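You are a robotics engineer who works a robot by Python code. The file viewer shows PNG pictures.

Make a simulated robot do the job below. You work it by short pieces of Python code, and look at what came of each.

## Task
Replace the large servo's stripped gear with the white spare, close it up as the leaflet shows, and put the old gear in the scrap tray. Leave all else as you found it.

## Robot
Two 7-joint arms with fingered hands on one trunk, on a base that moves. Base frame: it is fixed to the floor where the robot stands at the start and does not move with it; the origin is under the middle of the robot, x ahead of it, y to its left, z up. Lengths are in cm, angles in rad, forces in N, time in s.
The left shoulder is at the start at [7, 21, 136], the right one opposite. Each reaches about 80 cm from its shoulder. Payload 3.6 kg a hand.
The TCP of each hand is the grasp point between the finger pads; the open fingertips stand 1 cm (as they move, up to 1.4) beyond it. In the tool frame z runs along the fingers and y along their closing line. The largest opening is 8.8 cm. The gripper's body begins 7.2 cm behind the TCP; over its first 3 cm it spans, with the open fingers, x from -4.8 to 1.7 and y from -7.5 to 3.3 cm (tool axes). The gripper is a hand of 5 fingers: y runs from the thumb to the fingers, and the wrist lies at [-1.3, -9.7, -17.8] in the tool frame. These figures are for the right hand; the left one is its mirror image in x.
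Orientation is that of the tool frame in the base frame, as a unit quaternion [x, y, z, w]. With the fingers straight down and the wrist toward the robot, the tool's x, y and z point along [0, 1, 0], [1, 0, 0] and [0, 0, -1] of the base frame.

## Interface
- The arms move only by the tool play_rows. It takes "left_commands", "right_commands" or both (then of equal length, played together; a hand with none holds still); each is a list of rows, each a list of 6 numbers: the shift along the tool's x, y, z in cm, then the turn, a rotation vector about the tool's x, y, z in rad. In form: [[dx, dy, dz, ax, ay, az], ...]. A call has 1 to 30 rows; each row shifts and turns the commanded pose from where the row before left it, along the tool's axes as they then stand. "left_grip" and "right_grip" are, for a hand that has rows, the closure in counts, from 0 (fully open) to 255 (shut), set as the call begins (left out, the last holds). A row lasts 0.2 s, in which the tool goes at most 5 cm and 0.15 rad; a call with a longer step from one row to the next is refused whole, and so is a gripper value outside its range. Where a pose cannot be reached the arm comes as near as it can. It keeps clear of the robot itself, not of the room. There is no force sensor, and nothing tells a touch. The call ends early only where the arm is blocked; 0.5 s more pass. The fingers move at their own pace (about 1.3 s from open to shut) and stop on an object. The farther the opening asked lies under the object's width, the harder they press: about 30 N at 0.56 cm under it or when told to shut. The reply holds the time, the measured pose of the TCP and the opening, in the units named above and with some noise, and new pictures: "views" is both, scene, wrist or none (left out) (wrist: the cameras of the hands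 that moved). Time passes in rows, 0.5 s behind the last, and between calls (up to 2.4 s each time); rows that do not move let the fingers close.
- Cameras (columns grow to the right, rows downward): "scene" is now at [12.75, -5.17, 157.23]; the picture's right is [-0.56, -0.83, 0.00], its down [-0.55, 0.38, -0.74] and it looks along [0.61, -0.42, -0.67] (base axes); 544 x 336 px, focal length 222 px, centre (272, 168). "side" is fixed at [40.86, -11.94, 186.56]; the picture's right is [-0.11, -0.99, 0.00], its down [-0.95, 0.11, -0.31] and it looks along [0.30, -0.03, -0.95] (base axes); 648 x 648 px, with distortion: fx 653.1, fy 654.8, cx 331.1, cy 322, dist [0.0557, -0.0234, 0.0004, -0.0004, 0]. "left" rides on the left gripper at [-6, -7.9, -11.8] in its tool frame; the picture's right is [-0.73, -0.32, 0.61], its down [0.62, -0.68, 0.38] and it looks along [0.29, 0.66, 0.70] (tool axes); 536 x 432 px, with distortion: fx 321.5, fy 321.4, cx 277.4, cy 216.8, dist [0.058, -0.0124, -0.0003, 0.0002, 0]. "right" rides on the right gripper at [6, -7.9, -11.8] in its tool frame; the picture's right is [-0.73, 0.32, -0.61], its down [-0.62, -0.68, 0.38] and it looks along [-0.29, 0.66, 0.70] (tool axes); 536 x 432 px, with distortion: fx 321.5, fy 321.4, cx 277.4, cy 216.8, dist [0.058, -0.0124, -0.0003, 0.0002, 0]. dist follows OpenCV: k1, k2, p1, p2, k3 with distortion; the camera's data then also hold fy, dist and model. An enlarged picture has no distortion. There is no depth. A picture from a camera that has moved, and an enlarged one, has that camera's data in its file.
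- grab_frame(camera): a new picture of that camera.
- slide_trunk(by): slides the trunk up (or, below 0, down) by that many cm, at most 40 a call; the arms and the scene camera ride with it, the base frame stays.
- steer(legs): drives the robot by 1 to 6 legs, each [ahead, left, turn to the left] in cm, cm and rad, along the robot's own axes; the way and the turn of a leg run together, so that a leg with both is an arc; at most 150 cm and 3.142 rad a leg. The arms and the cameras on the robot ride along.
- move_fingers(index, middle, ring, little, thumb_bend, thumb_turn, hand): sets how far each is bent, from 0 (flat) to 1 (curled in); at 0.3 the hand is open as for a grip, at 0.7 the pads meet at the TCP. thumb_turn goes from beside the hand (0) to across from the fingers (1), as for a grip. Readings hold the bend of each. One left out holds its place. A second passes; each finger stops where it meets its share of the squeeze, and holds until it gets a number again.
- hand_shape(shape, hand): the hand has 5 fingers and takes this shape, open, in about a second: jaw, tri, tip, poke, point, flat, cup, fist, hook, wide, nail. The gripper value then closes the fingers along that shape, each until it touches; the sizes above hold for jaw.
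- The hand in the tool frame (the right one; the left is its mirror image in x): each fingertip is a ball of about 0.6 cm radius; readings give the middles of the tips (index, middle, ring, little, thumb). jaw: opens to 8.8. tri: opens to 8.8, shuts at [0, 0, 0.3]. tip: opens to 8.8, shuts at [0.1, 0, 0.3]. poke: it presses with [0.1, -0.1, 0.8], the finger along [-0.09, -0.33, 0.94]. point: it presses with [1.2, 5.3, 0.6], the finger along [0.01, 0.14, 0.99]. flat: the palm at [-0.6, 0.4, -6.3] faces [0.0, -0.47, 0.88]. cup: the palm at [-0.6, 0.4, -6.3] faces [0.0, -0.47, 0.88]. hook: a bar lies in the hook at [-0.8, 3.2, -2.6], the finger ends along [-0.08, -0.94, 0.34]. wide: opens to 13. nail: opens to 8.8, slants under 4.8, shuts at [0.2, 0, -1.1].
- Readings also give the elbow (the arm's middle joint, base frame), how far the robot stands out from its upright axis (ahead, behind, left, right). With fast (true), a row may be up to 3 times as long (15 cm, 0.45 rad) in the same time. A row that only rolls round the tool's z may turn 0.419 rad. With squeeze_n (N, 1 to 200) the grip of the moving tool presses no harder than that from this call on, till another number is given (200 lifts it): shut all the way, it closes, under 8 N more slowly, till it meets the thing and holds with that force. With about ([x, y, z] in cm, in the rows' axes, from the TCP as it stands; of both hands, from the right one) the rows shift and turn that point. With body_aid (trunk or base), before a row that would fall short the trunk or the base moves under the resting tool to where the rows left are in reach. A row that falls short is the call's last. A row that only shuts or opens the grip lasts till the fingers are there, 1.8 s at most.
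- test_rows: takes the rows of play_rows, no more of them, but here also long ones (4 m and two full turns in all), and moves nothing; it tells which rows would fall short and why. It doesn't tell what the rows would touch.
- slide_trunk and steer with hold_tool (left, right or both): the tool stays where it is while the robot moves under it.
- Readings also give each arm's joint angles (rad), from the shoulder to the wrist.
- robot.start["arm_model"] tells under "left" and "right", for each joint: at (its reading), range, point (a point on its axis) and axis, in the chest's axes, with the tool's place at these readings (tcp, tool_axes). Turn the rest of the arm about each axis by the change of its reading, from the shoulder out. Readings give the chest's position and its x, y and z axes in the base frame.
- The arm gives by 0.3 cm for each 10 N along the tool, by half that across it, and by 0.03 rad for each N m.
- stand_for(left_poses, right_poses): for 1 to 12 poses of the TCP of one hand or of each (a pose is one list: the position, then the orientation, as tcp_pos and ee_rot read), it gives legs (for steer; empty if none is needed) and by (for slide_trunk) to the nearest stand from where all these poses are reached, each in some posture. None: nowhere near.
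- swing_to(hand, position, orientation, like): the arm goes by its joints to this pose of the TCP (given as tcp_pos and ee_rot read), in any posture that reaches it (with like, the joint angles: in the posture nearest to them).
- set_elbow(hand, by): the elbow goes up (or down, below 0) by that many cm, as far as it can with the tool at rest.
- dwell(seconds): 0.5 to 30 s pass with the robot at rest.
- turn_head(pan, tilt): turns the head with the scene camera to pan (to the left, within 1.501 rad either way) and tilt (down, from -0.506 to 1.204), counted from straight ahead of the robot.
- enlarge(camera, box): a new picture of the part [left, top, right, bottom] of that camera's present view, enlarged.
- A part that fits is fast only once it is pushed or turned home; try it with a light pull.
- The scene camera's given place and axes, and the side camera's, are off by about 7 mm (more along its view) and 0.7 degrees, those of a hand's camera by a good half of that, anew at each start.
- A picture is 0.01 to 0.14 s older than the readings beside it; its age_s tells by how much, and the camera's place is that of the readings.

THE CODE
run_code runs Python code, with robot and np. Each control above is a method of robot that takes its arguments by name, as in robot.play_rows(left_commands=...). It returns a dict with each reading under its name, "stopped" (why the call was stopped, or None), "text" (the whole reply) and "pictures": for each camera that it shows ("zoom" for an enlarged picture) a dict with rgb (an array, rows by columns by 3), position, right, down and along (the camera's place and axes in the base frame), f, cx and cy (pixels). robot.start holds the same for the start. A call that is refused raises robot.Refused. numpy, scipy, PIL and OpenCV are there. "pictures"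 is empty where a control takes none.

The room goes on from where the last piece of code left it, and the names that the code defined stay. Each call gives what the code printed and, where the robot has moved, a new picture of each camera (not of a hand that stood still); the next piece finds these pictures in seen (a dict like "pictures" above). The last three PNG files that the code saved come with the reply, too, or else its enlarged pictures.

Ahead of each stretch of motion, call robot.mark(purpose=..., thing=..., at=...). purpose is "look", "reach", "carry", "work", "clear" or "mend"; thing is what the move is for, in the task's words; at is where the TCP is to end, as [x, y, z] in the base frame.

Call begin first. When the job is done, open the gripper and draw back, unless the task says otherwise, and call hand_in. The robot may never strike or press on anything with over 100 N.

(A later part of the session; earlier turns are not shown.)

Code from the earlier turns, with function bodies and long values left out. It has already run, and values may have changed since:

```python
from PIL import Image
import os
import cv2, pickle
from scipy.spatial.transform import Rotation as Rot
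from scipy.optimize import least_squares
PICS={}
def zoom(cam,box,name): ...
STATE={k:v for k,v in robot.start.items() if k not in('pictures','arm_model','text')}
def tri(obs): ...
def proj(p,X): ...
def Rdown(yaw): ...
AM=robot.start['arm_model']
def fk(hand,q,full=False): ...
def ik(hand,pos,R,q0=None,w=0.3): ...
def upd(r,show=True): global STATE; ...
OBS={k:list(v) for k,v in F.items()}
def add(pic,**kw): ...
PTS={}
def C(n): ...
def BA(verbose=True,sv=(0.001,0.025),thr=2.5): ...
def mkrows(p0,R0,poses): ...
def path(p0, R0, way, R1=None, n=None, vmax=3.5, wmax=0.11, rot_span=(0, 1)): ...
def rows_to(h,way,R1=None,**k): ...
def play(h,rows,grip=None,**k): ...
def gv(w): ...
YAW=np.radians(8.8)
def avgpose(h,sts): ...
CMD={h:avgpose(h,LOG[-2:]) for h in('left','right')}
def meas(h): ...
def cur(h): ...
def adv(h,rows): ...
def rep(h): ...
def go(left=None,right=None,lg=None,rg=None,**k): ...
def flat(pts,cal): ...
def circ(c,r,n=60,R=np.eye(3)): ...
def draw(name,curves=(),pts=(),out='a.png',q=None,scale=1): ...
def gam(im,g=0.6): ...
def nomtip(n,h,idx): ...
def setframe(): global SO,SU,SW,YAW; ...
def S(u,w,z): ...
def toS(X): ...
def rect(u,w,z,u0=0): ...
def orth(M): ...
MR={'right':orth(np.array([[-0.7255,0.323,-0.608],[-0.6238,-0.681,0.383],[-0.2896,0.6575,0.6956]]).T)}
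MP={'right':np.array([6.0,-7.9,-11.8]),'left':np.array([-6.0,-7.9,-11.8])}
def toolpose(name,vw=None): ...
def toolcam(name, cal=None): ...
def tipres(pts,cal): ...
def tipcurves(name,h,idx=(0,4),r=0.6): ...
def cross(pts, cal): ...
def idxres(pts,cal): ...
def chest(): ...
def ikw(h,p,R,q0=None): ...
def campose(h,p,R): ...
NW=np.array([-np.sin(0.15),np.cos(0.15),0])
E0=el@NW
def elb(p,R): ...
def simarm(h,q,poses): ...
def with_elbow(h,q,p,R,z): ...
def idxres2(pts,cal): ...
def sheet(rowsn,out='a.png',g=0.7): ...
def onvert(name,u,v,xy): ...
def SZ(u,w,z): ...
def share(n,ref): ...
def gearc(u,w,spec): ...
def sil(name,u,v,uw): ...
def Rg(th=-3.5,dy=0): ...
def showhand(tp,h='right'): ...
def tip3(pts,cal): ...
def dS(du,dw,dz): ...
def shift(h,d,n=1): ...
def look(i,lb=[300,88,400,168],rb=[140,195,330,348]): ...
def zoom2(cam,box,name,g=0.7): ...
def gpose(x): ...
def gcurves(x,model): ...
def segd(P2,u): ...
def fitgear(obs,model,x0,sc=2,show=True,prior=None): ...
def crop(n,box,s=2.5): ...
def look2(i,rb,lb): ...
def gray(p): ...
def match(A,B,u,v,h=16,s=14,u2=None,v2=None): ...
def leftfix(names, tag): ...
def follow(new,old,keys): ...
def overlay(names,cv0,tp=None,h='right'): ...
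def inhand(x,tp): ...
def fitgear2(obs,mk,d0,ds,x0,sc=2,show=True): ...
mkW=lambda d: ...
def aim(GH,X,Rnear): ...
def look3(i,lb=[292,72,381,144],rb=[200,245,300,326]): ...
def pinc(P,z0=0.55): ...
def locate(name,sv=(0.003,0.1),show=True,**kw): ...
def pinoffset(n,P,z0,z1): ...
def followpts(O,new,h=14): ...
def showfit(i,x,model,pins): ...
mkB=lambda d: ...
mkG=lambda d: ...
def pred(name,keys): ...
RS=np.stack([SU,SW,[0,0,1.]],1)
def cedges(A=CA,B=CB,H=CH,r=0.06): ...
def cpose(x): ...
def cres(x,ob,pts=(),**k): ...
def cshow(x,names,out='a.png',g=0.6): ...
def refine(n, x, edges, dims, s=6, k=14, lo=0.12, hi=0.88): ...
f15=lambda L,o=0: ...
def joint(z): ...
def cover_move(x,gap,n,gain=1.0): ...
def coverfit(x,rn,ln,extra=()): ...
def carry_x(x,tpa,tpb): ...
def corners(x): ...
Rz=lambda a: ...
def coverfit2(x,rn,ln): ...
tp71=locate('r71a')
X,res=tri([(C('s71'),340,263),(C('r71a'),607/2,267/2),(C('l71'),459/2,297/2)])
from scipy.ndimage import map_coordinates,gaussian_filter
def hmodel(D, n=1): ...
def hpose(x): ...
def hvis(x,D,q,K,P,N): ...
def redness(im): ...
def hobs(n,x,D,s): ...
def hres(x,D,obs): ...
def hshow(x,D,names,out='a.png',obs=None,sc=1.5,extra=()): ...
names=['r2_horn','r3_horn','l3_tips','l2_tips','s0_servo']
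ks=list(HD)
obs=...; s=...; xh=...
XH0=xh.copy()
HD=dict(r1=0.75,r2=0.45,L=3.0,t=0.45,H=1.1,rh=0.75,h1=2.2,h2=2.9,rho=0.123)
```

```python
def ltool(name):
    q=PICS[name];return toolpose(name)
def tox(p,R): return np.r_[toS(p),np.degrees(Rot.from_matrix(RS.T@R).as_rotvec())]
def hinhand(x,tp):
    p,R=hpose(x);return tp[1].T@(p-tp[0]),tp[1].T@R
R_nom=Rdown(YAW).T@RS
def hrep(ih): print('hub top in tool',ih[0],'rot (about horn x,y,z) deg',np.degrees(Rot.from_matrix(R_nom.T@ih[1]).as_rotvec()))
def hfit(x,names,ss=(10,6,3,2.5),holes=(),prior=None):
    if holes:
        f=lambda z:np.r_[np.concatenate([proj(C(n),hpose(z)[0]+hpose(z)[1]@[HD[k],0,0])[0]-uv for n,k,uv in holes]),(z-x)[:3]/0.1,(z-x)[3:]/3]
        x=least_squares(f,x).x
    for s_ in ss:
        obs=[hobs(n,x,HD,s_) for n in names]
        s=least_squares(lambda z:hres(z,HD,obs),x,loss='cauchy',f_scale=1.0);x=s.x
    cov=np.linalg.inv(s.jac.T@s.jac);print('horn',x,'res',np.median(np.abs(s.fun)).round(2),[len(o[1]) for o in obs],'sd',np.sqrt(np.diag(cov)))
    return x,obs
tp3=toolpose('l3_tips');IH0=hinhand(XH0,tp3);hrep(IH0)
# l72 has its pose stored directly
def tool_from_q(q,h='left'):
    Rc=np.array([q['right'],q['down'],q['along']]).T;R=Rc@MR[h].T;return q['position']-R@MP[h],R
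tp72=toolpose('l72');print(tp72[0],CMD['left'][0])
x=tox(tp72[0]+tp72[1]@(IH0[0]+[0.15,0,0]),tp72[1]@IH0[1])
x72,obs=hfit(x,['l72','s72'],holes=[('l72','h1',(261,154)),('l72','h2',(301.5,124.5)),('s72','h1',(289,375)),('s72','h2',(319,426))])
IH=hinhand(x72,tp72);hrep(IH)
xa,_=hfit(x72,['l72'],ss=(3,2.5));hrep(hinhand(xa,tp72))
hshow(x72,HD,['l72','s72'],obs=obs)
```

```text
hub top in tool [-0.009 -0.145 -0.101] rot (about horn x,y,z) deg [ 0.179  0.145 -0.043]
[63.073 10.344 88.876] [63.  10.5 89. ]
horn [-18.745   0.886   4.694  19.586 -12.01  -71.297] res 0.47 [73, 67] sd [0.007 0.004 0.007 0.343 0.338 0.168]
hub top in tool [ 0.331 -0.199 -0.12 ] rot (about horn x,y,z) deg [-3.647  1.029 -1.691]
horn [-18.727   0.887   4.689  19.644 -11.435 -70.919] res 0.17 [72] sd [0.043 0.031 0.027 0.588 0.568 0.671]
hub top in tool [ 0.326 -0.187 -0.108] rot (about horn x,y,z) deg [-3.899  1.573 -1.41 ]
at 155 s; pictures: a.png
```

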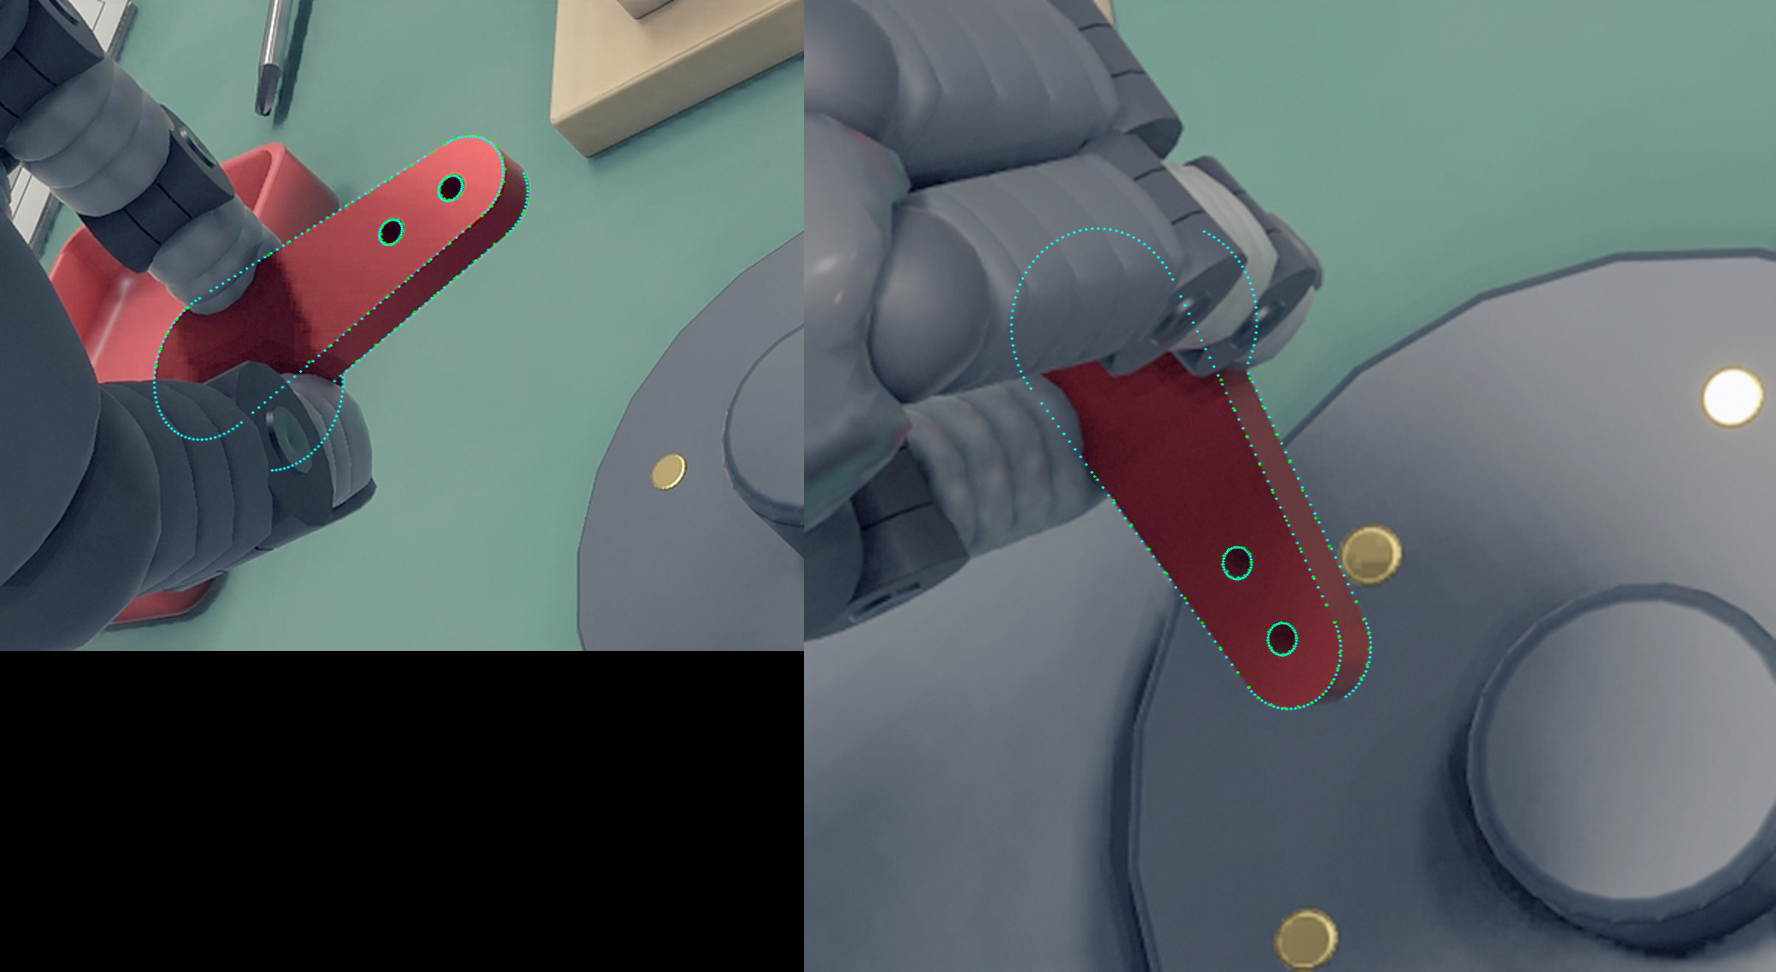

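```python
XT=np.array([1.14,-0.005,5.098,0,0,0.])
def hand_for(x,ih):
    p,R=hpose(x);Rt=R@ih[1].T;return p-Rt@ih[0],Rt
ph,Rh=hand_for(XT+[0,0,1.05,0,0,0],IH);print(ph,toS(ph))
wayL=[[63.6,6,91.0],ph+[-0.3,4,1.0],ph+[0,0.6,0.8],ph]
pl=path(*CMD['left'],wayL,Rh,rot_span=(0,0.85))
print(len(pl),robot.test_rows(left_commands=mkrows(*CMD['left'],pl))['text'][:600])
ps,Rs=hand_for(XT+[0,0,-0.4,0,0,0],IH)
print(robot.test_rows(left_commands=mkrows(*CMD['left'],pl+[(ps,Rs)]))['text'][:200])
for (e,q,err),(p,R) in zip(simarm('left',STATE['left_joint angles'],pl),pl): print(toS(p).round(1),e.round(1),round(e@NW-E0,1),q.round(2),np.round(err,3))
```

```text
[65.672 -9.374 90.253] [1.467 0.211 6.047]
21 left hand would fall short: row 18 (row 18: the arm would meet the robot's body; short by 0.8 cm and 0.0 rad; another posture of the arm reaches the last pose; with body_aid the robot looks for a place from which the rows are in reach)
left fingertips at the last pose, as now bent (base frame): [[66.5, -9.4, 89.9], [65.0, -8.7, 95.1], [64.6, -7.4, 95.6], [64.2, -6.4, 96.1], [64.5, -9.7, 89.9]]
left hand would fall short: row 18 (row 18: the arm would meet the robot's body; short by 0.8 cm and 0.0 rad; another posture of the arm reaches the last pose; with body_aid the robot looks for a plac
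[-18.5   0.6   4.8] [ 29.1  32.4 109.2] -3.8 [ 0.04  0.53 -0.5   1.59  1.55 -0.78 -1.33] 0.0
[-18.1   0.6   5. ] [ 28.9  32.3 109.1] -3.8 [ 0.03  0.53 -0.51  1.62  1.51 -0.75 -1.27] 0.0
[-17.5   0.6   5.3] [ 28.6  32.1 109. ] -4.0 [ 0.02  0.53 -0.51  1.65  1.43 -0.71 -1.18] 0.0
[-16.8   0.6   5.6] [ 28.1  31.6 108.7] -4.4 [-0.    0.51 -0.51  1.7   1.31 -0.68 -1.04] 0.0
[-15.9   0.5   5.9] [ 27.4  30.3 108.1] -5.5 [-0.03  0.47 -0.49  1.75  1.14 -0.67 -0.88] 0.0
[-14.8   0.5   6.3] [ 26.6  28.2 107.3] -7.5 [-0.08  0.39 -0.46  1.79  0.95 -0.69 -0.72] 0.0
[-13.5   0.5   6.6] [ 25.7  25.2 106.4] -10.3 [-0.12  0.3  -0.41  1.83  0.74 -0.74 -0.58] 0.0
[-12.2   0.5   6.8] [ 24.9  21.7 105.8] -13.7 [-0.16  0.18 -0.38  1.86  0.54 -0.78 -0.47] 0.0
[-10.8   0.5   6.9] [ 24.3  17.8 105.6] -17.5 [-0.2   0.05 -0.36  1.87  0.35 -0.82 -0.38] 0.0
[-9.3  0.5  6.9] [ 23.9  13.8 105.9] -21.4 [-0.23 -0.08 -0.34  1.87  0.15 -0.84 -0.3 ] 0.0
[-7.8  0.5  6.9] [ 23.7   9.7 106.7] -25.3 [-0.26 -0.21 -0.33  1.85 -0.04 -0.84 -0.23] 0.0
[-6.4  0.5  7. ] [ 23.8   5.9 108. ] -29.1 [-0.29 -0.34 -0.32  1.82 -0.23 -0.83 -0.15] 0.0
[-4.9  0.5  7. ] [ 24.2   4.1 108.8] -31.0 [-0.29 -0.4  -0.36  1.77 -0.43 -0.83  0.03] 0.0
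[-3.6  0.5  7. ] [ 25.1   4.  108.7] -31.2 [-0.26 -0.4  -0.43  1.72 -0.61 -0.88  0.27] 0.0
[-2.3  0.5  7. ] [ 26.3   4.1 108.6] -31.3 [-0.21 -0.4  -0.5   1.65 -0.73 -0.96  0.48] 0.0
[-1.2  0.4  7. ] [ 27.6   4.1 108.5] -31.5 [-0.16 -0.4  -0.55  1.59 -0.81 -1.04  0.63] 0.0
[-0.2  0.4  6.9] [ 28.1   4.1 108.5] -31.5 [-0.14 -0.4  -0.58  1.56 -0.82 -1.06  0.67] 0.0
[0.6 0.3 6.8] [ 28.6   4.1 108.5] -31.6 [-0.12 -0.4  -0.6   1.53 -0.82 -1.07  0.71] 0.0
[1.1 0.3 6.5] [ 28.9   4.2 108.5] -31.6 [-0.11 -0.4  -0.61  1.5  -0.83 -1.07  0.74] 0.0
[1.4 0.2 6.2] [ 29.    4.2 108.5] -31.6 [-0.11 -0.4  -0.62  1.48 -0.84 -1.06  0.75] 0.0
[1.5 0.2 6. ] [ 29.1   4.2 108.5] -31.6 [-0.1  -0.4  -0.62  1.48 -0.84 -1.06  0.76] 0.0
at 155 s; pictures: scene, side
```

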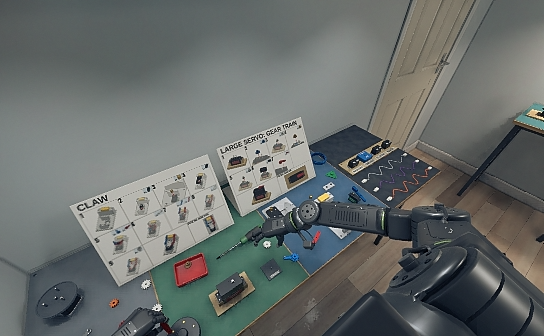

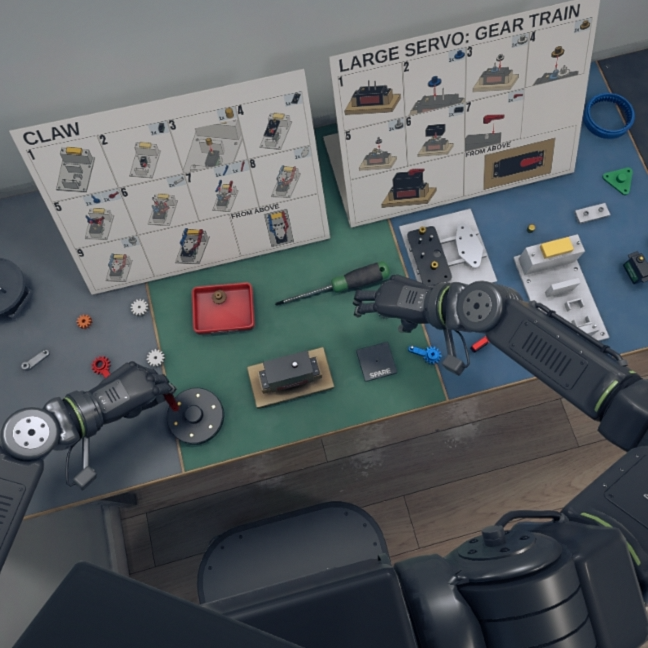

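```python
r=robot.test_rows(left_commands=mkrows(*CMD['left'],pl));print({k:v for k,v in r.items() if k not in('pictures',)})
for n in(21,25,29):
    for sp in((0,0.7),(0,0.85),(0,0.95),(0,1),(0.1,1),(0.2,1)):
        pl_=path(*CMD['left'],wayL,Rh,n=n,rot_span=sp)
        rows=mkrows(*CMD['left'],pl_+[(ps,Rs)])
        mx=max(np.linalg.norm(r_[3:]) for r_ in rows)
        print(n,sp,round(mx,3),robot.test_rows(left_commands=rows)['text'].split('\n')[0][:150])
```

```text
{'stopped': None, 'text': "left hand would fall short: row 18 (row 18: the arm would meet the robot's body; short by 0.8 cm and 0.0 rad; another posture of the arm reaches the last pose; with body_aid the robot looks for a place from which the rows are in reach)\nleft fingertips at the last pose, as now bent (base frame): [[66.5, -9.4, 89.9], [65.0, -8.7, 95.1], [64.6, -7.4, 95.6], [64.2, -6.4, 96.1], [64.5, -9.7, 89.9]]", 'left hand would fall short': "row 18 (row 18: the arm would meet the robot's body; short by 0.8 cm and 0.0 rad; another posture of the arm reaches the last pose; with body_aid the robot looks for a place from which the rows are in reach)", 'left fingertips at the last pose, as now bent (base frame)': [[66.5, -9.4, 89.9], [65.0, -8.7, 95.1], [64.6, -7.4, 95.6], [64.2, -6.4, 96.1], [64.5, -9.7, 89.9]]}
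21 (0, 0.7) 0.133 every row is in reach
21 (0, 0.85) 0.11 left hand would fall short: row 18 (row 18: the arm would meet the robot's body; short by 0.8 cm and 0.0 rad; another posture of the arm reaches the l
21 (0, 0.95) 0.098 left hand would fall short: row 17 (row 17: the arm would meet the robot's body; short by 0.9 cm and 0.07 rad; another posture of the arm reaches the 
21 (0, 1) 0.093 left hand would fall short: row 17 (row 17: the arm would meet the robot's body; short by 0.7 cm and 0.052 rad; another posture of the arm reaches the
21 (0.1, 1) 0.104 left hand would fall short: row 18 (row 18: the arm would meet the robot's body; short by 0.6 cm and 0.035 rad; another posture of the arm reaches the
21 (0.2, 1) 0.117 left hand would fall short: row 19 (row 19: the arm would meet the robot's body; short by 0.7 cm and 0.052 rad; another posture of the arm reaches the
25 (0, 0.7) 0.112 left hand would fall short: row 16 (row 16: the arm would meet the robot's body; short by 0.4 cm and 0.035 rad; another posture of the arm reaches the
25 (0, 0.85) 0.092 every row is in reach
25 (0, 0.95) 0.083 left hand would fall short: row 20 (row 20: the arm would meet the robot's body; short by 0.5 cm and 0.035 rad; another posture of the arm reaches the
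25 (0, 1) 0.078 left hand would fall short: row 19 (row 19: the arm would meet the robot's body; short by 0.9 cm and 0.052 rad; another posture of the arm reaches the
25 (0.1, 1) 0.087 left hand would fall short: row 22 (row 22: the arm would meet the robot's body; short by 0.6 cm and 0.035 rad; another posture of the arm reaches the
25 (0.2, 1) 0.098 left hand would fall short: row 22 (row 22: the arm would meet the robot's body; short by 0.5 cm and 0.035 rad; another posture of the arm reaches the
29 (0, 0.7) 0.097 left hand would fall short: row 25 (row 25: the arm would meet the robot's body; short by 0.5 cm and 0.0 rad; another posture of the arm reaches the l
29 (0, 0.85) 0.08 every row is in reach
29 (0, 0.95) 0.071 left hand would fall short: row 23 (row 23: the arm would meet the robot's body; short by 0.3 cm and 0.017 rad; another posture of the arm reaches the
29 (0, 1) 0.068 left hand would fall short: row 23 (row 23: the arm would meet the robot's body; short by 0.4 cm and 0.035 rad; another posture of the arm reaches the
29 (0.1, 1) 0.075 left hand would fall short: row 25 (row 25: the arm would meet the robot's body; short by 0.4 cm and 0.035 rad; another posture of the arm reaches the
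29 (0.2, 1) 0.085 every row is in reach
at 155 s; pictures: scene, side
```

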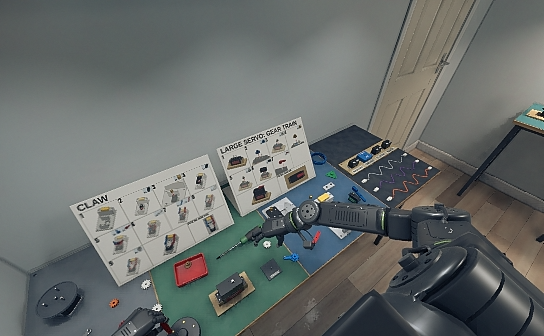

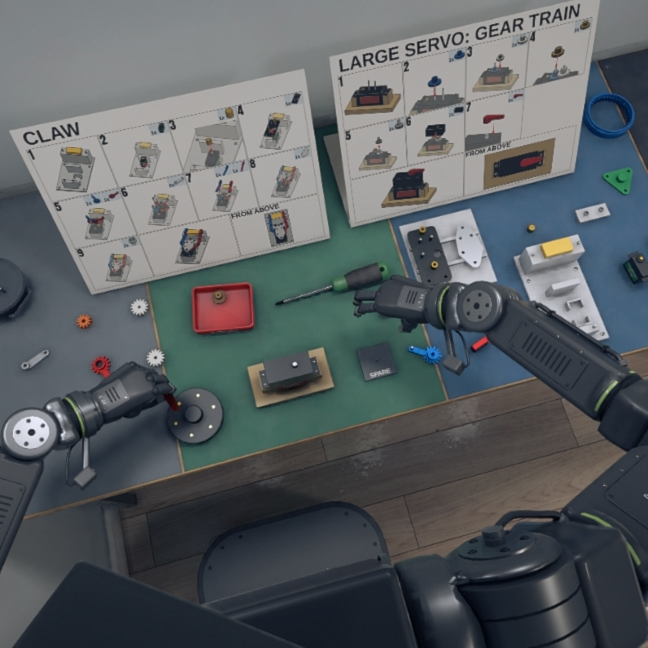

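```python
sim=simarm('left',STATE['left_joint angles'],pl)
c,Rc=chest()
def elbow_of(q): return c+Rc@fk('left',q,True)[2][3]
q_out=np.array([1.002,-0.028,-1.939,1.478,0.351,-1.386,1.904])
q,e=ik('left',Rc.T@(ph-c),Rc.T@Rh,q_out,w=0.05);print(q.round(2),elbow_of(q))
for z in(117,115,113,111,110,109,108.5):
    q=with_elbow('left',q,ph,Rh,z);print(z,q.round(2),elbow_of(q).round(1))
print()
for i in(8,9,10,11,12):
    q=sim[i][1];print('row',i,toS(pl[i][0]).round(1),sim[i][0].round(1))
    # family by sweeping joint 3
    for q3 in(-0.6,-0.9,-1.2,-1.5):
        rg=np.array(AM['left']['range'])
        def f(x):
            pp,Rq,pts=fk('left',x,True);return np.r_[c+Rc@pp-pl[i][0],30*Rot.from_matrix(Rc@Rq@pl[i][1].T).as_rotvec(),10*(x[2]-q3)]
        q=least_squares(f,np.clip(q,rg[:,0]+1e-3,rg[:,1]-1e-3),bounds=(rg[:,0],rg[:,1])).x
        e=elbow_of(q);end=simarm('left',q,pl[i+1:])[-1]
        print('   ',q.round(2),e.round(1),round(e@NW-E0,1),'-> end',end[0].round(1),end[1].round(2))
```

```text
[ 1.03 -0.06 -1.99  1.48  0.33 -1.41  2.  ] [ 53.53   16.807 119.548]
117 [ 0.93 -0.02 -1.87  1.46  0.22 -1.41  1.89] [ 51.8  17.8 117.1]
115 [ 0.83  0.01 -1.76  1.46  0.12 -1.41  1.78] [ 50.1  18.3 115.1]
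113 [ 0.72  0.02 -1.63  1.45  0.01 -1.41  1.67] [ 47.9  18.4 113. ]
111 [ 0.59  0.02 -1.47  1.46 -0.12 -1.41  1.53] [ 45.1  17.8 110.8]
110 [ 0.51  0.01 -1.38  1.46 -0.19 -1.41  1.45] [ 43.4  17.2 109.8]
109 [ 0.44 -0.02 -1.29  1.47 -0.27 -1.41  1.37] [ 41.6  16.4 108.8]
108.5 [ 0.4  -0.03 -1.25  1.47 -0.31 -1.41  1.33] [ 40.8  15.9 108.4]

row 8 [-10.8   0.5   6.9] [ 24.3  17.8 105.6]
    [-0.07  0.3  -0.6   1.87  0.26 -0.73  0.02] [ 26.9  25.1 106.3] -10.6 -> end [ 29.1   4.2 108.5] [-0.1  -0.4  -0.62  1.48 -0.84 -1.06  0.76]
    [ 0.14  0.5  -0.9   1.87  0.12 -0.67  0.46] [ 31.4  31.1 108.7] -5.4 -> end [ 33.    9.7 106.9] [ 0.08 -0.21 -0.86  1.48 -0.64 -1.24  0.98]
    [ 0.37  0.61 -1.2   1.87 -0.02 -0.66  0.84] [ 35.8  34.5 111.7] -2.7 -> end [ 38.2  14.3 107.5] [ 0.29 -0.07 -1.13  1.48 -0.42 -1.38  1.22]
    [ 0.61  0.66 -1.5   1.87 -0.14 -0.67  1.18] [ 40.2  36.1 114.9] -1.7 -> end [ 38.8  14.7 107.6] [ 0.32 -0.06 -1.15  1.48 -0.39 -1.39  1.24]
row 9 [-9.3  0.5  6.9] [ 23.9  13.8 105.9]
    [-0.09  0.2  -0.6   1.87  0.07 -0.8   0.14] [ 26.7  22.1 105.7] -13.6 -> end [ 29.1   4.2 108.5] [-0.1  -0.4  -0.62  1.48 -0.84 -1.06  0.76]
    [ 0.12  0.42 -0.9   1.87 -0.02 -0.79  0.58] [ 31.4  28.7 107.7] -7.8 -> end [ 33.6  10.4 106.9] [ 0.1  -0.19 -0.89  1.48 -0.61 -1.26  1.01]
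    [ 0.36  0.54 -1.2   1.87 -0.09 -0.8   0.93] [ 36.3  32.4 110.6] -4.8 -> end [ 38.7  14.7 107.6] [ 0.31 -0.06 -1.15  1.48 -0.4  -1.39  1.24]
    [ 0.6   0.59 -1.5   1.87 -0.14 -0.83  1.24] [ 41.   34.3 113.9] -3.7 -> end [ 38.8  14.7 107.6] [ 0.32 -0.06 -1.15  1.48 -0.39 -1.39  1.24]
row 10 [-7.8  0.5  6.9] [ 23.7   9.7 106.7]
    [-0.11  0.1  -0.6   1.85 -0.1  -0.86  0.25] [ 26.5  18.8 105.4] -16.8 -> end [ 29.1   4.2 108.5] [-0.1  -0.4  -0.62  1.48 -0.84 -1.06  0.76]
    [ 0.11  0.33 -0.9   1.85 -0.14 -0.9   0.67] [ 31.5  26.  106.8] -10.5 -> end [ 33.9  10.8 106.9] [ 0.12 -0.18 -0.91  1.48 -0.6  -1.27  1.02]
    [ 0.35  0.45 -1.2   1.85 -0.15 -0.94  1.  ] [ 36.8  30.1 109.6] -7.1 -> end [ 38.8  14.7 107.6] [ 0.32 -0.06 -1.15  1.48 -0.39 -1.39  1.24]
    [ 0.6   0.5  -1.5   1.85 -0.14 -0.98  1.29] [ 41.8  32.1 113. ] -5.9 -> end [ 38.8  14.7 107.6] [ 0.32 -0.06 -1.15  1.48 -0.39 -1.39  1.24]
row 11 [-6.4  0.5  7. ] [ 23.8   5.9 108. ]
    [-0.13 -0.01 -0.6   1.82 -0.26 -0.92  0.34] [ 26.5  15.5 105.5] -20.0 -> end [ 29.2   4.4 108.4] [-0.1  -0.39 -0.63  1.48 -0.83 -1.07  0.77]
    [ 0.1   0.23 -0.9   1.82 -0.24 -1.01  0.74] [ 31.7  23.1 106.2] -13.3 -> end [ 34.1  11.  106.9] [ 0.12 -0.17 -0.92  1.48 -0.59 -1.28  1.03]
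    [ 0.35  0.37 -1.2   1.82 -0.19 -1.07  1.07] [ 37.3  27.6 108.7] -9.7 -> end [ 38.8  14.7 107.6] [ 0.32 -0.06 -1.15  1.48 -0.39 -1.39  1.24]
    [ 0.6   0.42 -1.5   1.82 -0.14 -1.11  1.35] [ 42.7  29.8 112.3] -8.3 -> end [ 38.8  14.7 107.6] [ 0.32 -0.06 -1.15  1.48 -0.39 -1.39  1.24]
row 12 [-4.9  0.5  7. ] [ 24.2   4.1 108.8]
    [-0.14 -0.11 -0.6   1.77 -0.42 -0.97  0.42] [ 26.7  12.4 105.9] -23.2 -> end [ 29.2   4.5 108.4] [-0.1  -0.39 -0.63  1.48 -0.83 -1.07  0.77]
    [ 0.09  0.14 -0.9   1.77 -0.34 -1.1   0.81] [ 32.   20.2 105.8] -16.2 -> end [ 34.2  11.  106.9] [ 0.13 -0.17 -0.92  1.48 -0.59 -1.28  1.03]
    [ 0.35  0.28 -1.2   1.77 -0.23 -1.19  1.12] [ 37.9  25.  108.1] -12.3 -> end [ 38.8  14.7 107.6] [ 0.32 -0.06 -1.15  1.48 -0.39 -1.39  1.24]
    [ 0.61  0.33 -1.5   1.77 -0.13 -1.24  1.4 ] [ 43.6  27.4 111.7] -10.9 -> end [ 38.8  14.7 107.6] [ 0.32 -0.06 -1.15  1.48 -0.39 -1.39  1.24]
at 155 s; pictures: none, as the robot has not moved
```

```python
hd=STATE['robot x, y, heading'][2];LEFT=np.array([-np.sin(hd),np.cos(hd),0]);AHEAD=np.array([np.cos(hd),np.sin(hd),0])
for d in(5,7,9):
    t=ph+d*LEFT;ts=ps+d*LEFT;p0=CMD['left'][0]
    way=[p0+(t-p0)*[0.2,0.2,0]+[0,0,2],t+[-0.3,3.5,1.0],t+[0,0.6,0.8],t];ok=[]
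    for n in(17,20,23):
        for sp in((0,0.85),(0,0.95)):
            pl_=path(*CMD['left'],way,Rh,n=n,rot_span=sp)
            ok.append(robot.test_rows(left_commands=mkrows(*CMD['left'],pl_+[(ts,Rs)]))['text'].split('\n')[0][:34])
    sm=simarm('left',STATE['left_joint angles'],pl_);q=sm[-1][1];print(d,ok,sm[-1][0].round(1),q.round(2))
    for q3 in(-0.6,-0.9,-1.2,-1.5):
        def f(x):
            pp,Rq,pts=fk('left',x,True);return np.r_[c+Rc@pp-t,30*Rot.from_matrix(Rc@Rq@Rh.T).as_rotvec(),10*(x[2]-q3)]
        q=least_squares(f,np.clip(q,rg[:,0]+1e-3,rg[:,1]-1e-3),bounds=(rg[:,0],rg[:,1])).x
        e=elbow_of(q);print('    ',q.round(2),e.round(1),np.linalg.norm((e-c)[:2]).round(1))
# right arm if it holds its tool during the step
for d in(7,9):
    print(d,robot.test_rows(right_commands=shift('right',d*LEFT,4))['text'].split('\n')[0],simarm('right',STATE['right_joint angles'],[(CMD['right'][0]+d*LEFT*k/4,CMD['right'][1]) for k in range(1,5)])[-1])
```

```text
5 ['every row is in reach', 'every row is in reach', 'every row is in reach', 'every row is in reach', 'every row is in reach', 'every row is in reach'] [ 26.2   4.1 108.6] [-0.21 -0.4  -0.48  1.64 -0.78 -0.98  0.55]
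     [-0.13 -0.27 -0.6   1.64 -0.71 -1.09  0.68] [ 27.6   7.7 107.1] 12.4
     [ 0.1  -0.03 -0.9   1.64 -0.51 -1.29  0.99] [ 32.8  15.3 105.9] 21.4
     [ 0.35  0.12 -1.2   1.64 -0.3  -1.41  1.28] [ 38.9  20.2 107.7] 28.6
     [ 0.59  0.19 -1.48  1.62 -0.1  -1.41  1.54] [ 44.4  23.  111. ] 34.0
7 ['every row is in reach', 'every row is in reach', 'every row is in reach', 'every row is in reach', 'every row is in reach', 'every row is in reach'] [ 25.4   4.1 108.6] [-0.25 -0.4  -0.43  1.69 -0.74 -0.96  0.47]
     [-0.13 -0.21 -0.6   1.69 -0.65 -1.11  0.67] [ 27.3   9.5 106.5] 14.1
     [ 0.1   0.04 -0.9   1.69 -0.47 -1.3   0.99] [ 32.6  17.3 105.8] 23.1
     [ 0.35  0.18 -1.2   1.69 -0.28 -1.41  1.28] [ 38.6  22.2 107.8] 30.1
     [ 0.6   0.25 -1.49  1.68 -0.09 -1.41  1.54] [ 44.1  24.9 111.2] 35.4
9 ['every row is in reach', 'every row is in reach', 'every row is in reach', 'every row is in reach', 'every row is in reach', 'every row is in reach'] [ 24.7   4.1 108.7] [-0.27 -0.4  -0.38  1.74 -0.7  -0.94  0.39]
     [-0.13 -0.14 -0.6   1.74 -0.6  -1.12  0.67] [ 27.   11.5 106. ] 16.0
     [ 0.1   0.1  -0.9   1.74 -0.43 -1.3   1.  ] [ 32.3  19.3 105.8] 24.9
     [ 0.35  0.25 -1.2   1.74 -0.25 -1.4   1.29] [ 38.3  24.1 108. ] 31.7
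     [ 0.6   0.31 -1.49  1.74 -0.08 -1.41  1.55] [ 43.8  26.7 111.6] 36.7
7 every row is in reach (array([ 44.934, -45.811, 117.635]), array([ 0.322,  0.932, -0.94 ,  1.673,  1.477, -0.415, -0.777]), np.float64(9.126541639874483e-05))
9 every row is in reach (array([ 45.069, -44.917, 116.712]), array([ 0.319,  0.89 , -0.935,  1.691,  1.341, -0.428, -0.657]), np.float64(0.00011049971879311663))
at 155 s; pictures: scene, side
```

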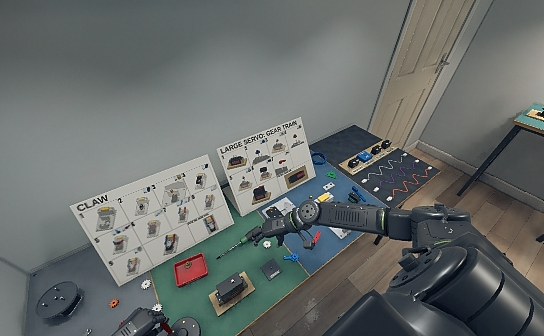

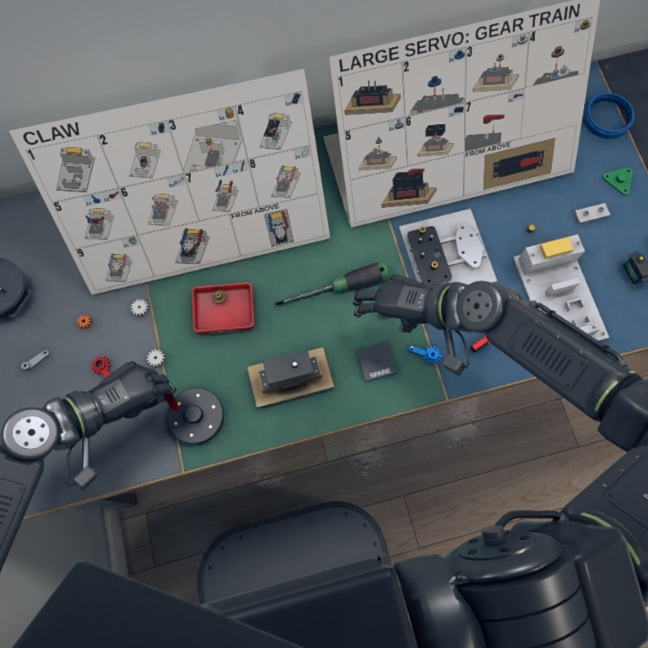

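```python
robot.mark(purpose='carry',thing='servo horn',at=[float(x) for x in hand_for(XT,IH)[0]])
b0=np.array(STATE['robot x, y, heading']);l0=np.array(STATE['left_tcp_pos'])
r=upd(robot.steer(legs=[[0,-7,0]],hold_tool='right'));print(r['text'][:1500])
b1=np.array(STATE['robot x, y, heading']);print(b0,b1,np.array(STATE['left_tcp_pos'])-l0)
zoom('left',[235,205,400,338],'l73');zoom('right',[95,35,205,180],'r73')
```

```text
time: 157.3
left_tcp_pos: [63.95, 3.64, 88.91]
left_ee_rot: [0.947, 0.238, 0.053, 0.211]
left_grip_width: 0.61
left_shape: tip
left_bend: [0.67, 1.0, 1.0, 1.0, 0.64, 1.0]
left_fingertips: [[-0.09, 0.84, 0.4], [0.78, -0.22, -4.98], [2.07, -0.24, -5.51], [3.07, -0.44, -6.05], [-0.04, -1.16, 0.24]]
left_joint angles: [0.033, 0.534, -0.496, 1.595, 1.566, -0.784, -1.349]
left_elbow: [29.93, 25.62, 109.18]
right_tcp_pos: [70.86, -22.82, 90.02]
right_ee_rot: [0.231, 0.966, 0.11, 0.025]
right_grip_width: 6.16
right_shape: tri
right_bend: [0.42, 0.43, 0.95, 0.96, 0.42, 0.99]
right_fingertips: [[0.75, 3.55, 0.36], [-0.71, 3.58, 0.31], [-2.05, -0.6, -4.6], [-3.03, -0.71, -5.21], [0.0, -3.68, 0.31]]
right_joint angles: [0.356, 0.956, -0.998, 1.688, 1.491, -0.384, -0.761]
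right_elbow: [46.25, -52.99, 118.18]
trunk travel left (down, up): [-89.6, 4.4]
robot x, y, heading: [24.98, -11.05, 0.14]
stands out: [48.4, 26.7, 43.0, 52.3]
chest position: [24.98, -10.99, 136.09]
chest axes: [[0.9897, 0.1434, -0.0018], [-0.1434, 0.9897, 0.0001], [0.0018, 0.0002, 1.0]]
head pan, tilt: [-0.599, 0.733]
[24.02  -4.41   0.138] [ 24.98 -11.05   0.14] [ 0.99 -6.8   0.02]
at 157 s; pictures: scene, left, side, l73.png, r73.png
```

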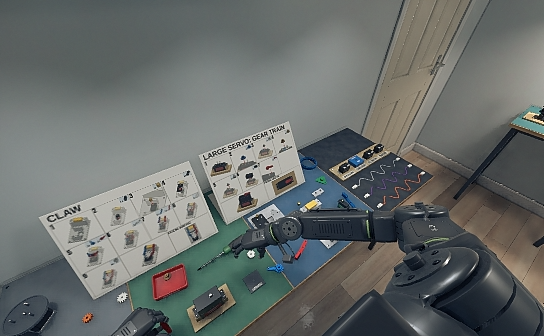

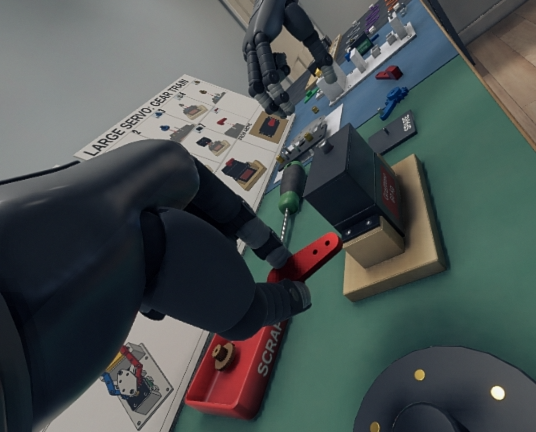

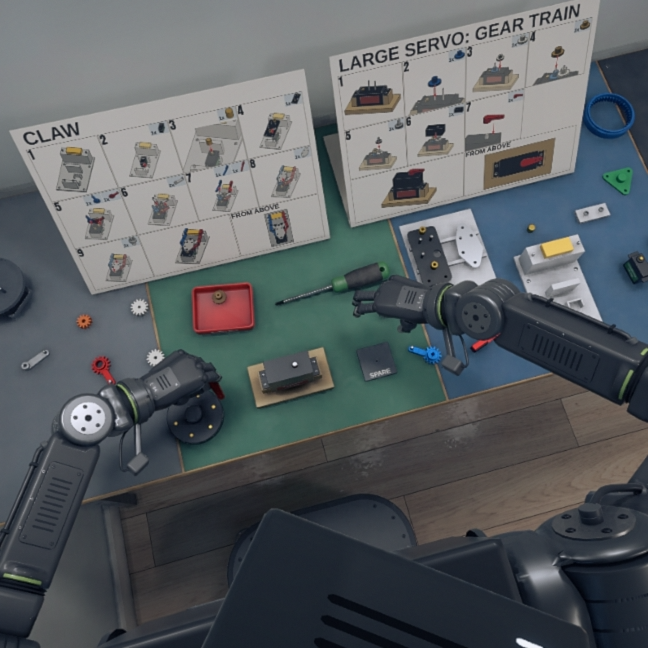

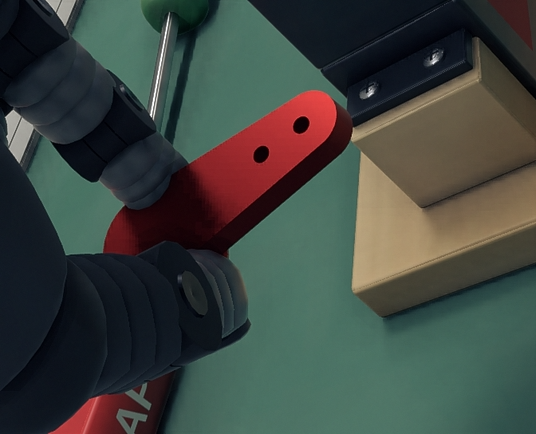

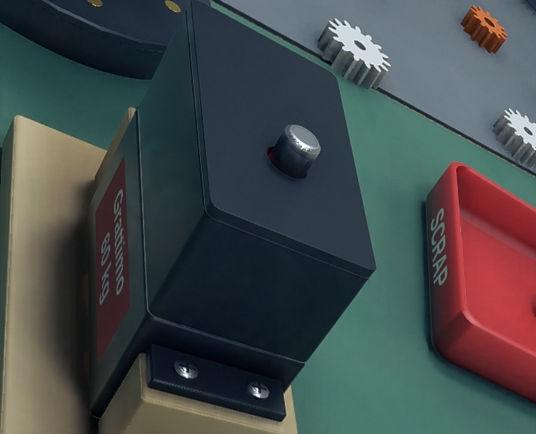

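```python
print(pred('l73',['scr_LB','scr_LF','base_LB']))
tp73=locate('l73',scr_LB=(369.5,89),scr_LF=(433,56),base_LB=(352.5,290));print(tp73[0])
CMD['left']=(tp73[0]+(np.array([63,10.5,89.])-tp72[0])*[0,0,1],CMD['left'][1])
CMD['right']=(np.array(STATE['right_tcp_pos']),CMD['right'][1])
p0=CMD['left'][0]
way=[p0+(ph-p0)*[0.15,0.15,0]+[0,0,2],ph+[-0.3,3.5,1.0],ph+[0,0.6,0.8],ph]
pl=path(*CMD['left'],way,Rh,n=19,rot_span=(0,0.9));rows=mkrows(*CMD['left'],pl)
t=robot.test_rows(left_commands=mkrows(*CMD['left'],pl+[(ps,Rs)]))['text'];print(t[:200],max(np.linalg.norm(r_[3:]) for r_ in rows))
print([ (toS(p)[[0,2]].round(1).tolist()) for p,R in pl])
print(max(e@NW-E0 for e,q,err in simarm('left',STATE['left_joint angles'],pl)))
if t.startswith('every'):
    r=go(left=rows);print(STATE['left_elbow'])
    zoom('left',[235,205,440,370],'l74');zoom('right',[115,25,215,125],'r74');zoom('right',[95,35,205,180],'r74a')
    print(pred('l74',['scr_RB','scr_RF']))
```

```text
{'scr_LB': (np.float64(376.7), np.float64(86.4)), 'scr_LF': (np.float64(440.9), np.float64(53.7)), 'base_LB': (np.float64(360.6), np.float64(288.4))}
loc l73 [-0.006  0.102 -0.084] [-0.102 -0.032 -0.034] res [ 0.2  0.2 -0.3 -0.4  0.5  0.2]
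[64.054  3.562 88.949]
every row is in reach
left fingertips at the last pose, as now bent (base frame): [[66.5, -9.2, 88.3], [65.0, -8.6, 93.5], [64.6, -7.2, 94.1], [64.2, -6.3, 94.6], [64.5, -9.5, 88.4]] 0.11458876640457114
[[-11.5, 4.9], [-11.3, 5.2], [-10.9, 5.5], [-10.4, 6.0], [-9.8, 6.4], [-8.9, 6.8], [-7.9, 6.9], [-6.9, 6.9], [-5.8, 7.0], [-4.7, 7.0], [-3.6, 7.0], [-2.5, 7.0], [-1.5, 7.0], [-0.6, 6.9], [0.2, 6.9], [0.8, 6.7], [1.2, 6.4], [1.4, 6.1], [1.5, 6.0]]
-10.554521431103549
left t 163.0 tcp [65.67 -9.28 90.1 ] yaw 10.59 meas-cmd [-0.002  0.094 -0.153] [-0.152  0.056  0.078] w 0.6
   q [0.021, -0.019, -0.812, 1.707, -0.525, -1.255, 0.902] tips [[-0.11, 0.75, 0.37], [0.78, -0.22, -4.98], [2.07, -0.24, -5.51], [3.07, -0.44, -6.05], [-0.04, -1.16, 0.24]] bend [0.67, 1.0, 1.0, 1.0, 0.64, 1.0]
["left joints allow a turn about the tool's z of: [4.189, -0.175]"]
[31.52, 8.3, 105.37]
{'scr_RB': (np.float64(387.2), np.float64(173.1)), 'scr_RF': (np.float64(425.6), np.float64(234.2))}
at 163 s; pictures: scene, left, side, l74.png, r74.png, r74a.png
```

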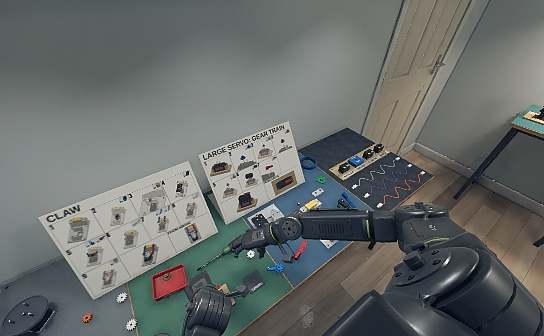

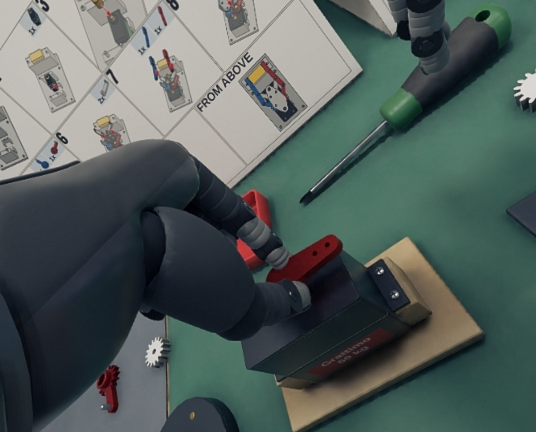

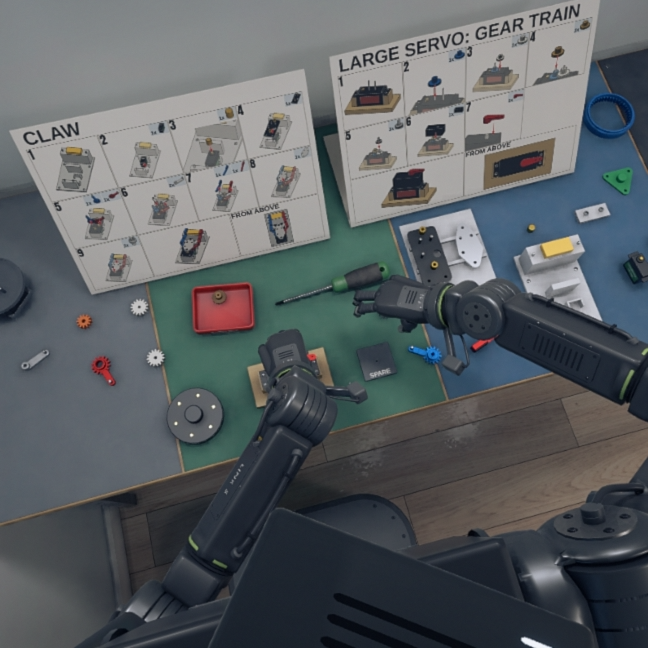

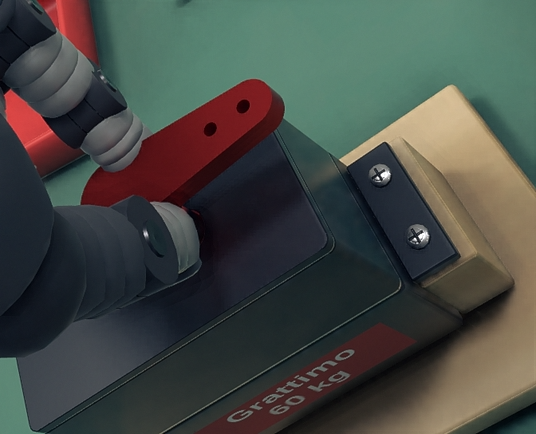

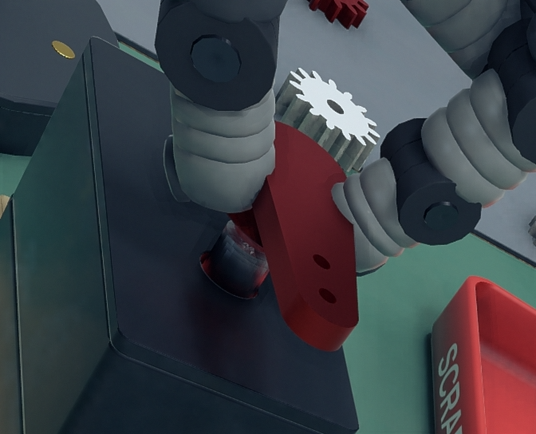

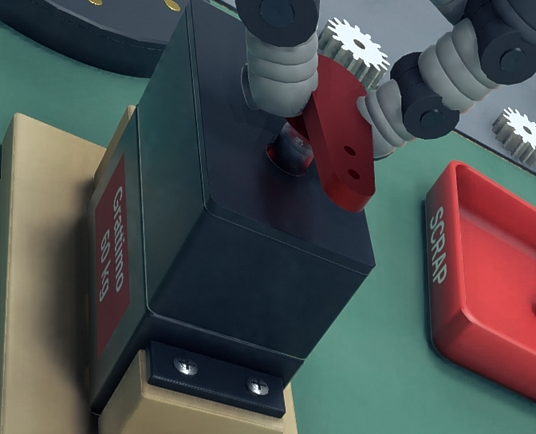

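```python
def track(new,old,keys,h=12,s=20):
    A,B=gray(PICS[old]),gray(PICS[new]);q=C(new)
    for k in keys:
        o=[x for x in OBS[k] if x[0]==old]
        if not o: continue
        u2=proj(q,PTS[k])[0];m=match(A,B,o[0][1],o[0][2],h=h,s=s,u2=u2[0],v2=u2[1])
        if m and m[2]>0.75: add(new,**{k:(float(m[0]),float(m[1]))})
        else: print('lost',new,k,m)
def rightfix(tag):
    zoom('right',[20,30,260,260],'r%sw'%tag);zoom('right',[95,35,205,180],'r%sa'%tag);zoom('right',[115,25,215,125],'r%s'%tag)
    track('r%sw'%tag,'r71',['base_RB','base_RF','base_LF']);track('r%sa'%tag,'r71a',['scr_RB','scr_RF'])
    for n in('r%sw'%tag,'r%sa'%tag): os.remove(n+'.png')
    return locate('r%s'%tag)
rightfix('74')
zoom('left',[270,300,500,432],'l74b')
print(pred('l74b',['base_RF','base_LF']),pred('l74',['base_RB']))
add('l74',scr_RB=(378.5,175),scr_RF=(417,236),base_RB=(452.5,85))
Image.fromarray(cv2.resize(gam(PICS['l74b']['rgb'],0.6),None,fx=2,fy=2,interpolation=cv2.INTER_CUBIC)).save('l74b.png')
tp74=locate('l74');print(toS(tp74[0]),toS(CMD['left'][0]))
x=tox(tp74[0]+tp74[1]@IH[0],tp74[1]@IH[1]);print(x-XT)
x74,obs=hfit(x,['l74','r74'],ss=(8,5,3,2.5));hrep(hinhand(x74,tp74));print(x74-XT)
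shaftc=[circ(S(1.146,-0.006,z),0.385) for z in(4.5,3.82)]
hshow(x74,HD,['l74','r74'],obs=obs,extra=shaftc)
```

```text
loc r74 [ 0.045  0.042 -0.049] [ 0.014 -0.066  0.018] res [ 0.2  0.4 -0.3  0.1 -0.3 -0.8  0.8  0.8  0.1 -1.4]
{'base_RF': (np.float64(504.3), np.float64(182.8)), 'base_LF': (np.float64(61.0), np.float64(419.6))} {'base_RB': (np.float64(459.3), np.float64(82.8))}
loc l74 [-0.106  0.014 -0.037] [-0.013 -0.131 -0.045] res [-0.2  0.   0.6 -0.  -0.4 -0.2]
[1.403 0.3   5.836] [1.467 0.211 6.047]
[-0.064  0.089  0.839 -0.152 -0.131  0.009]
horn [ 1.026  0.104  5.93  -1.373  0.826 -1.046] res 0.25 [72, 81] sd [0.006 0.009 0.007 0.397 0.124 0.206]
hub top in tool [ 0.38  -0.178 -0.113] rot (about horn x,y,z) deg [-4.865  1.972 -2.763]
[-0.114  0.109  0.832 -1.373  0.826 -1.046]
at 163 s; pictures: l74b.png, a.png
```

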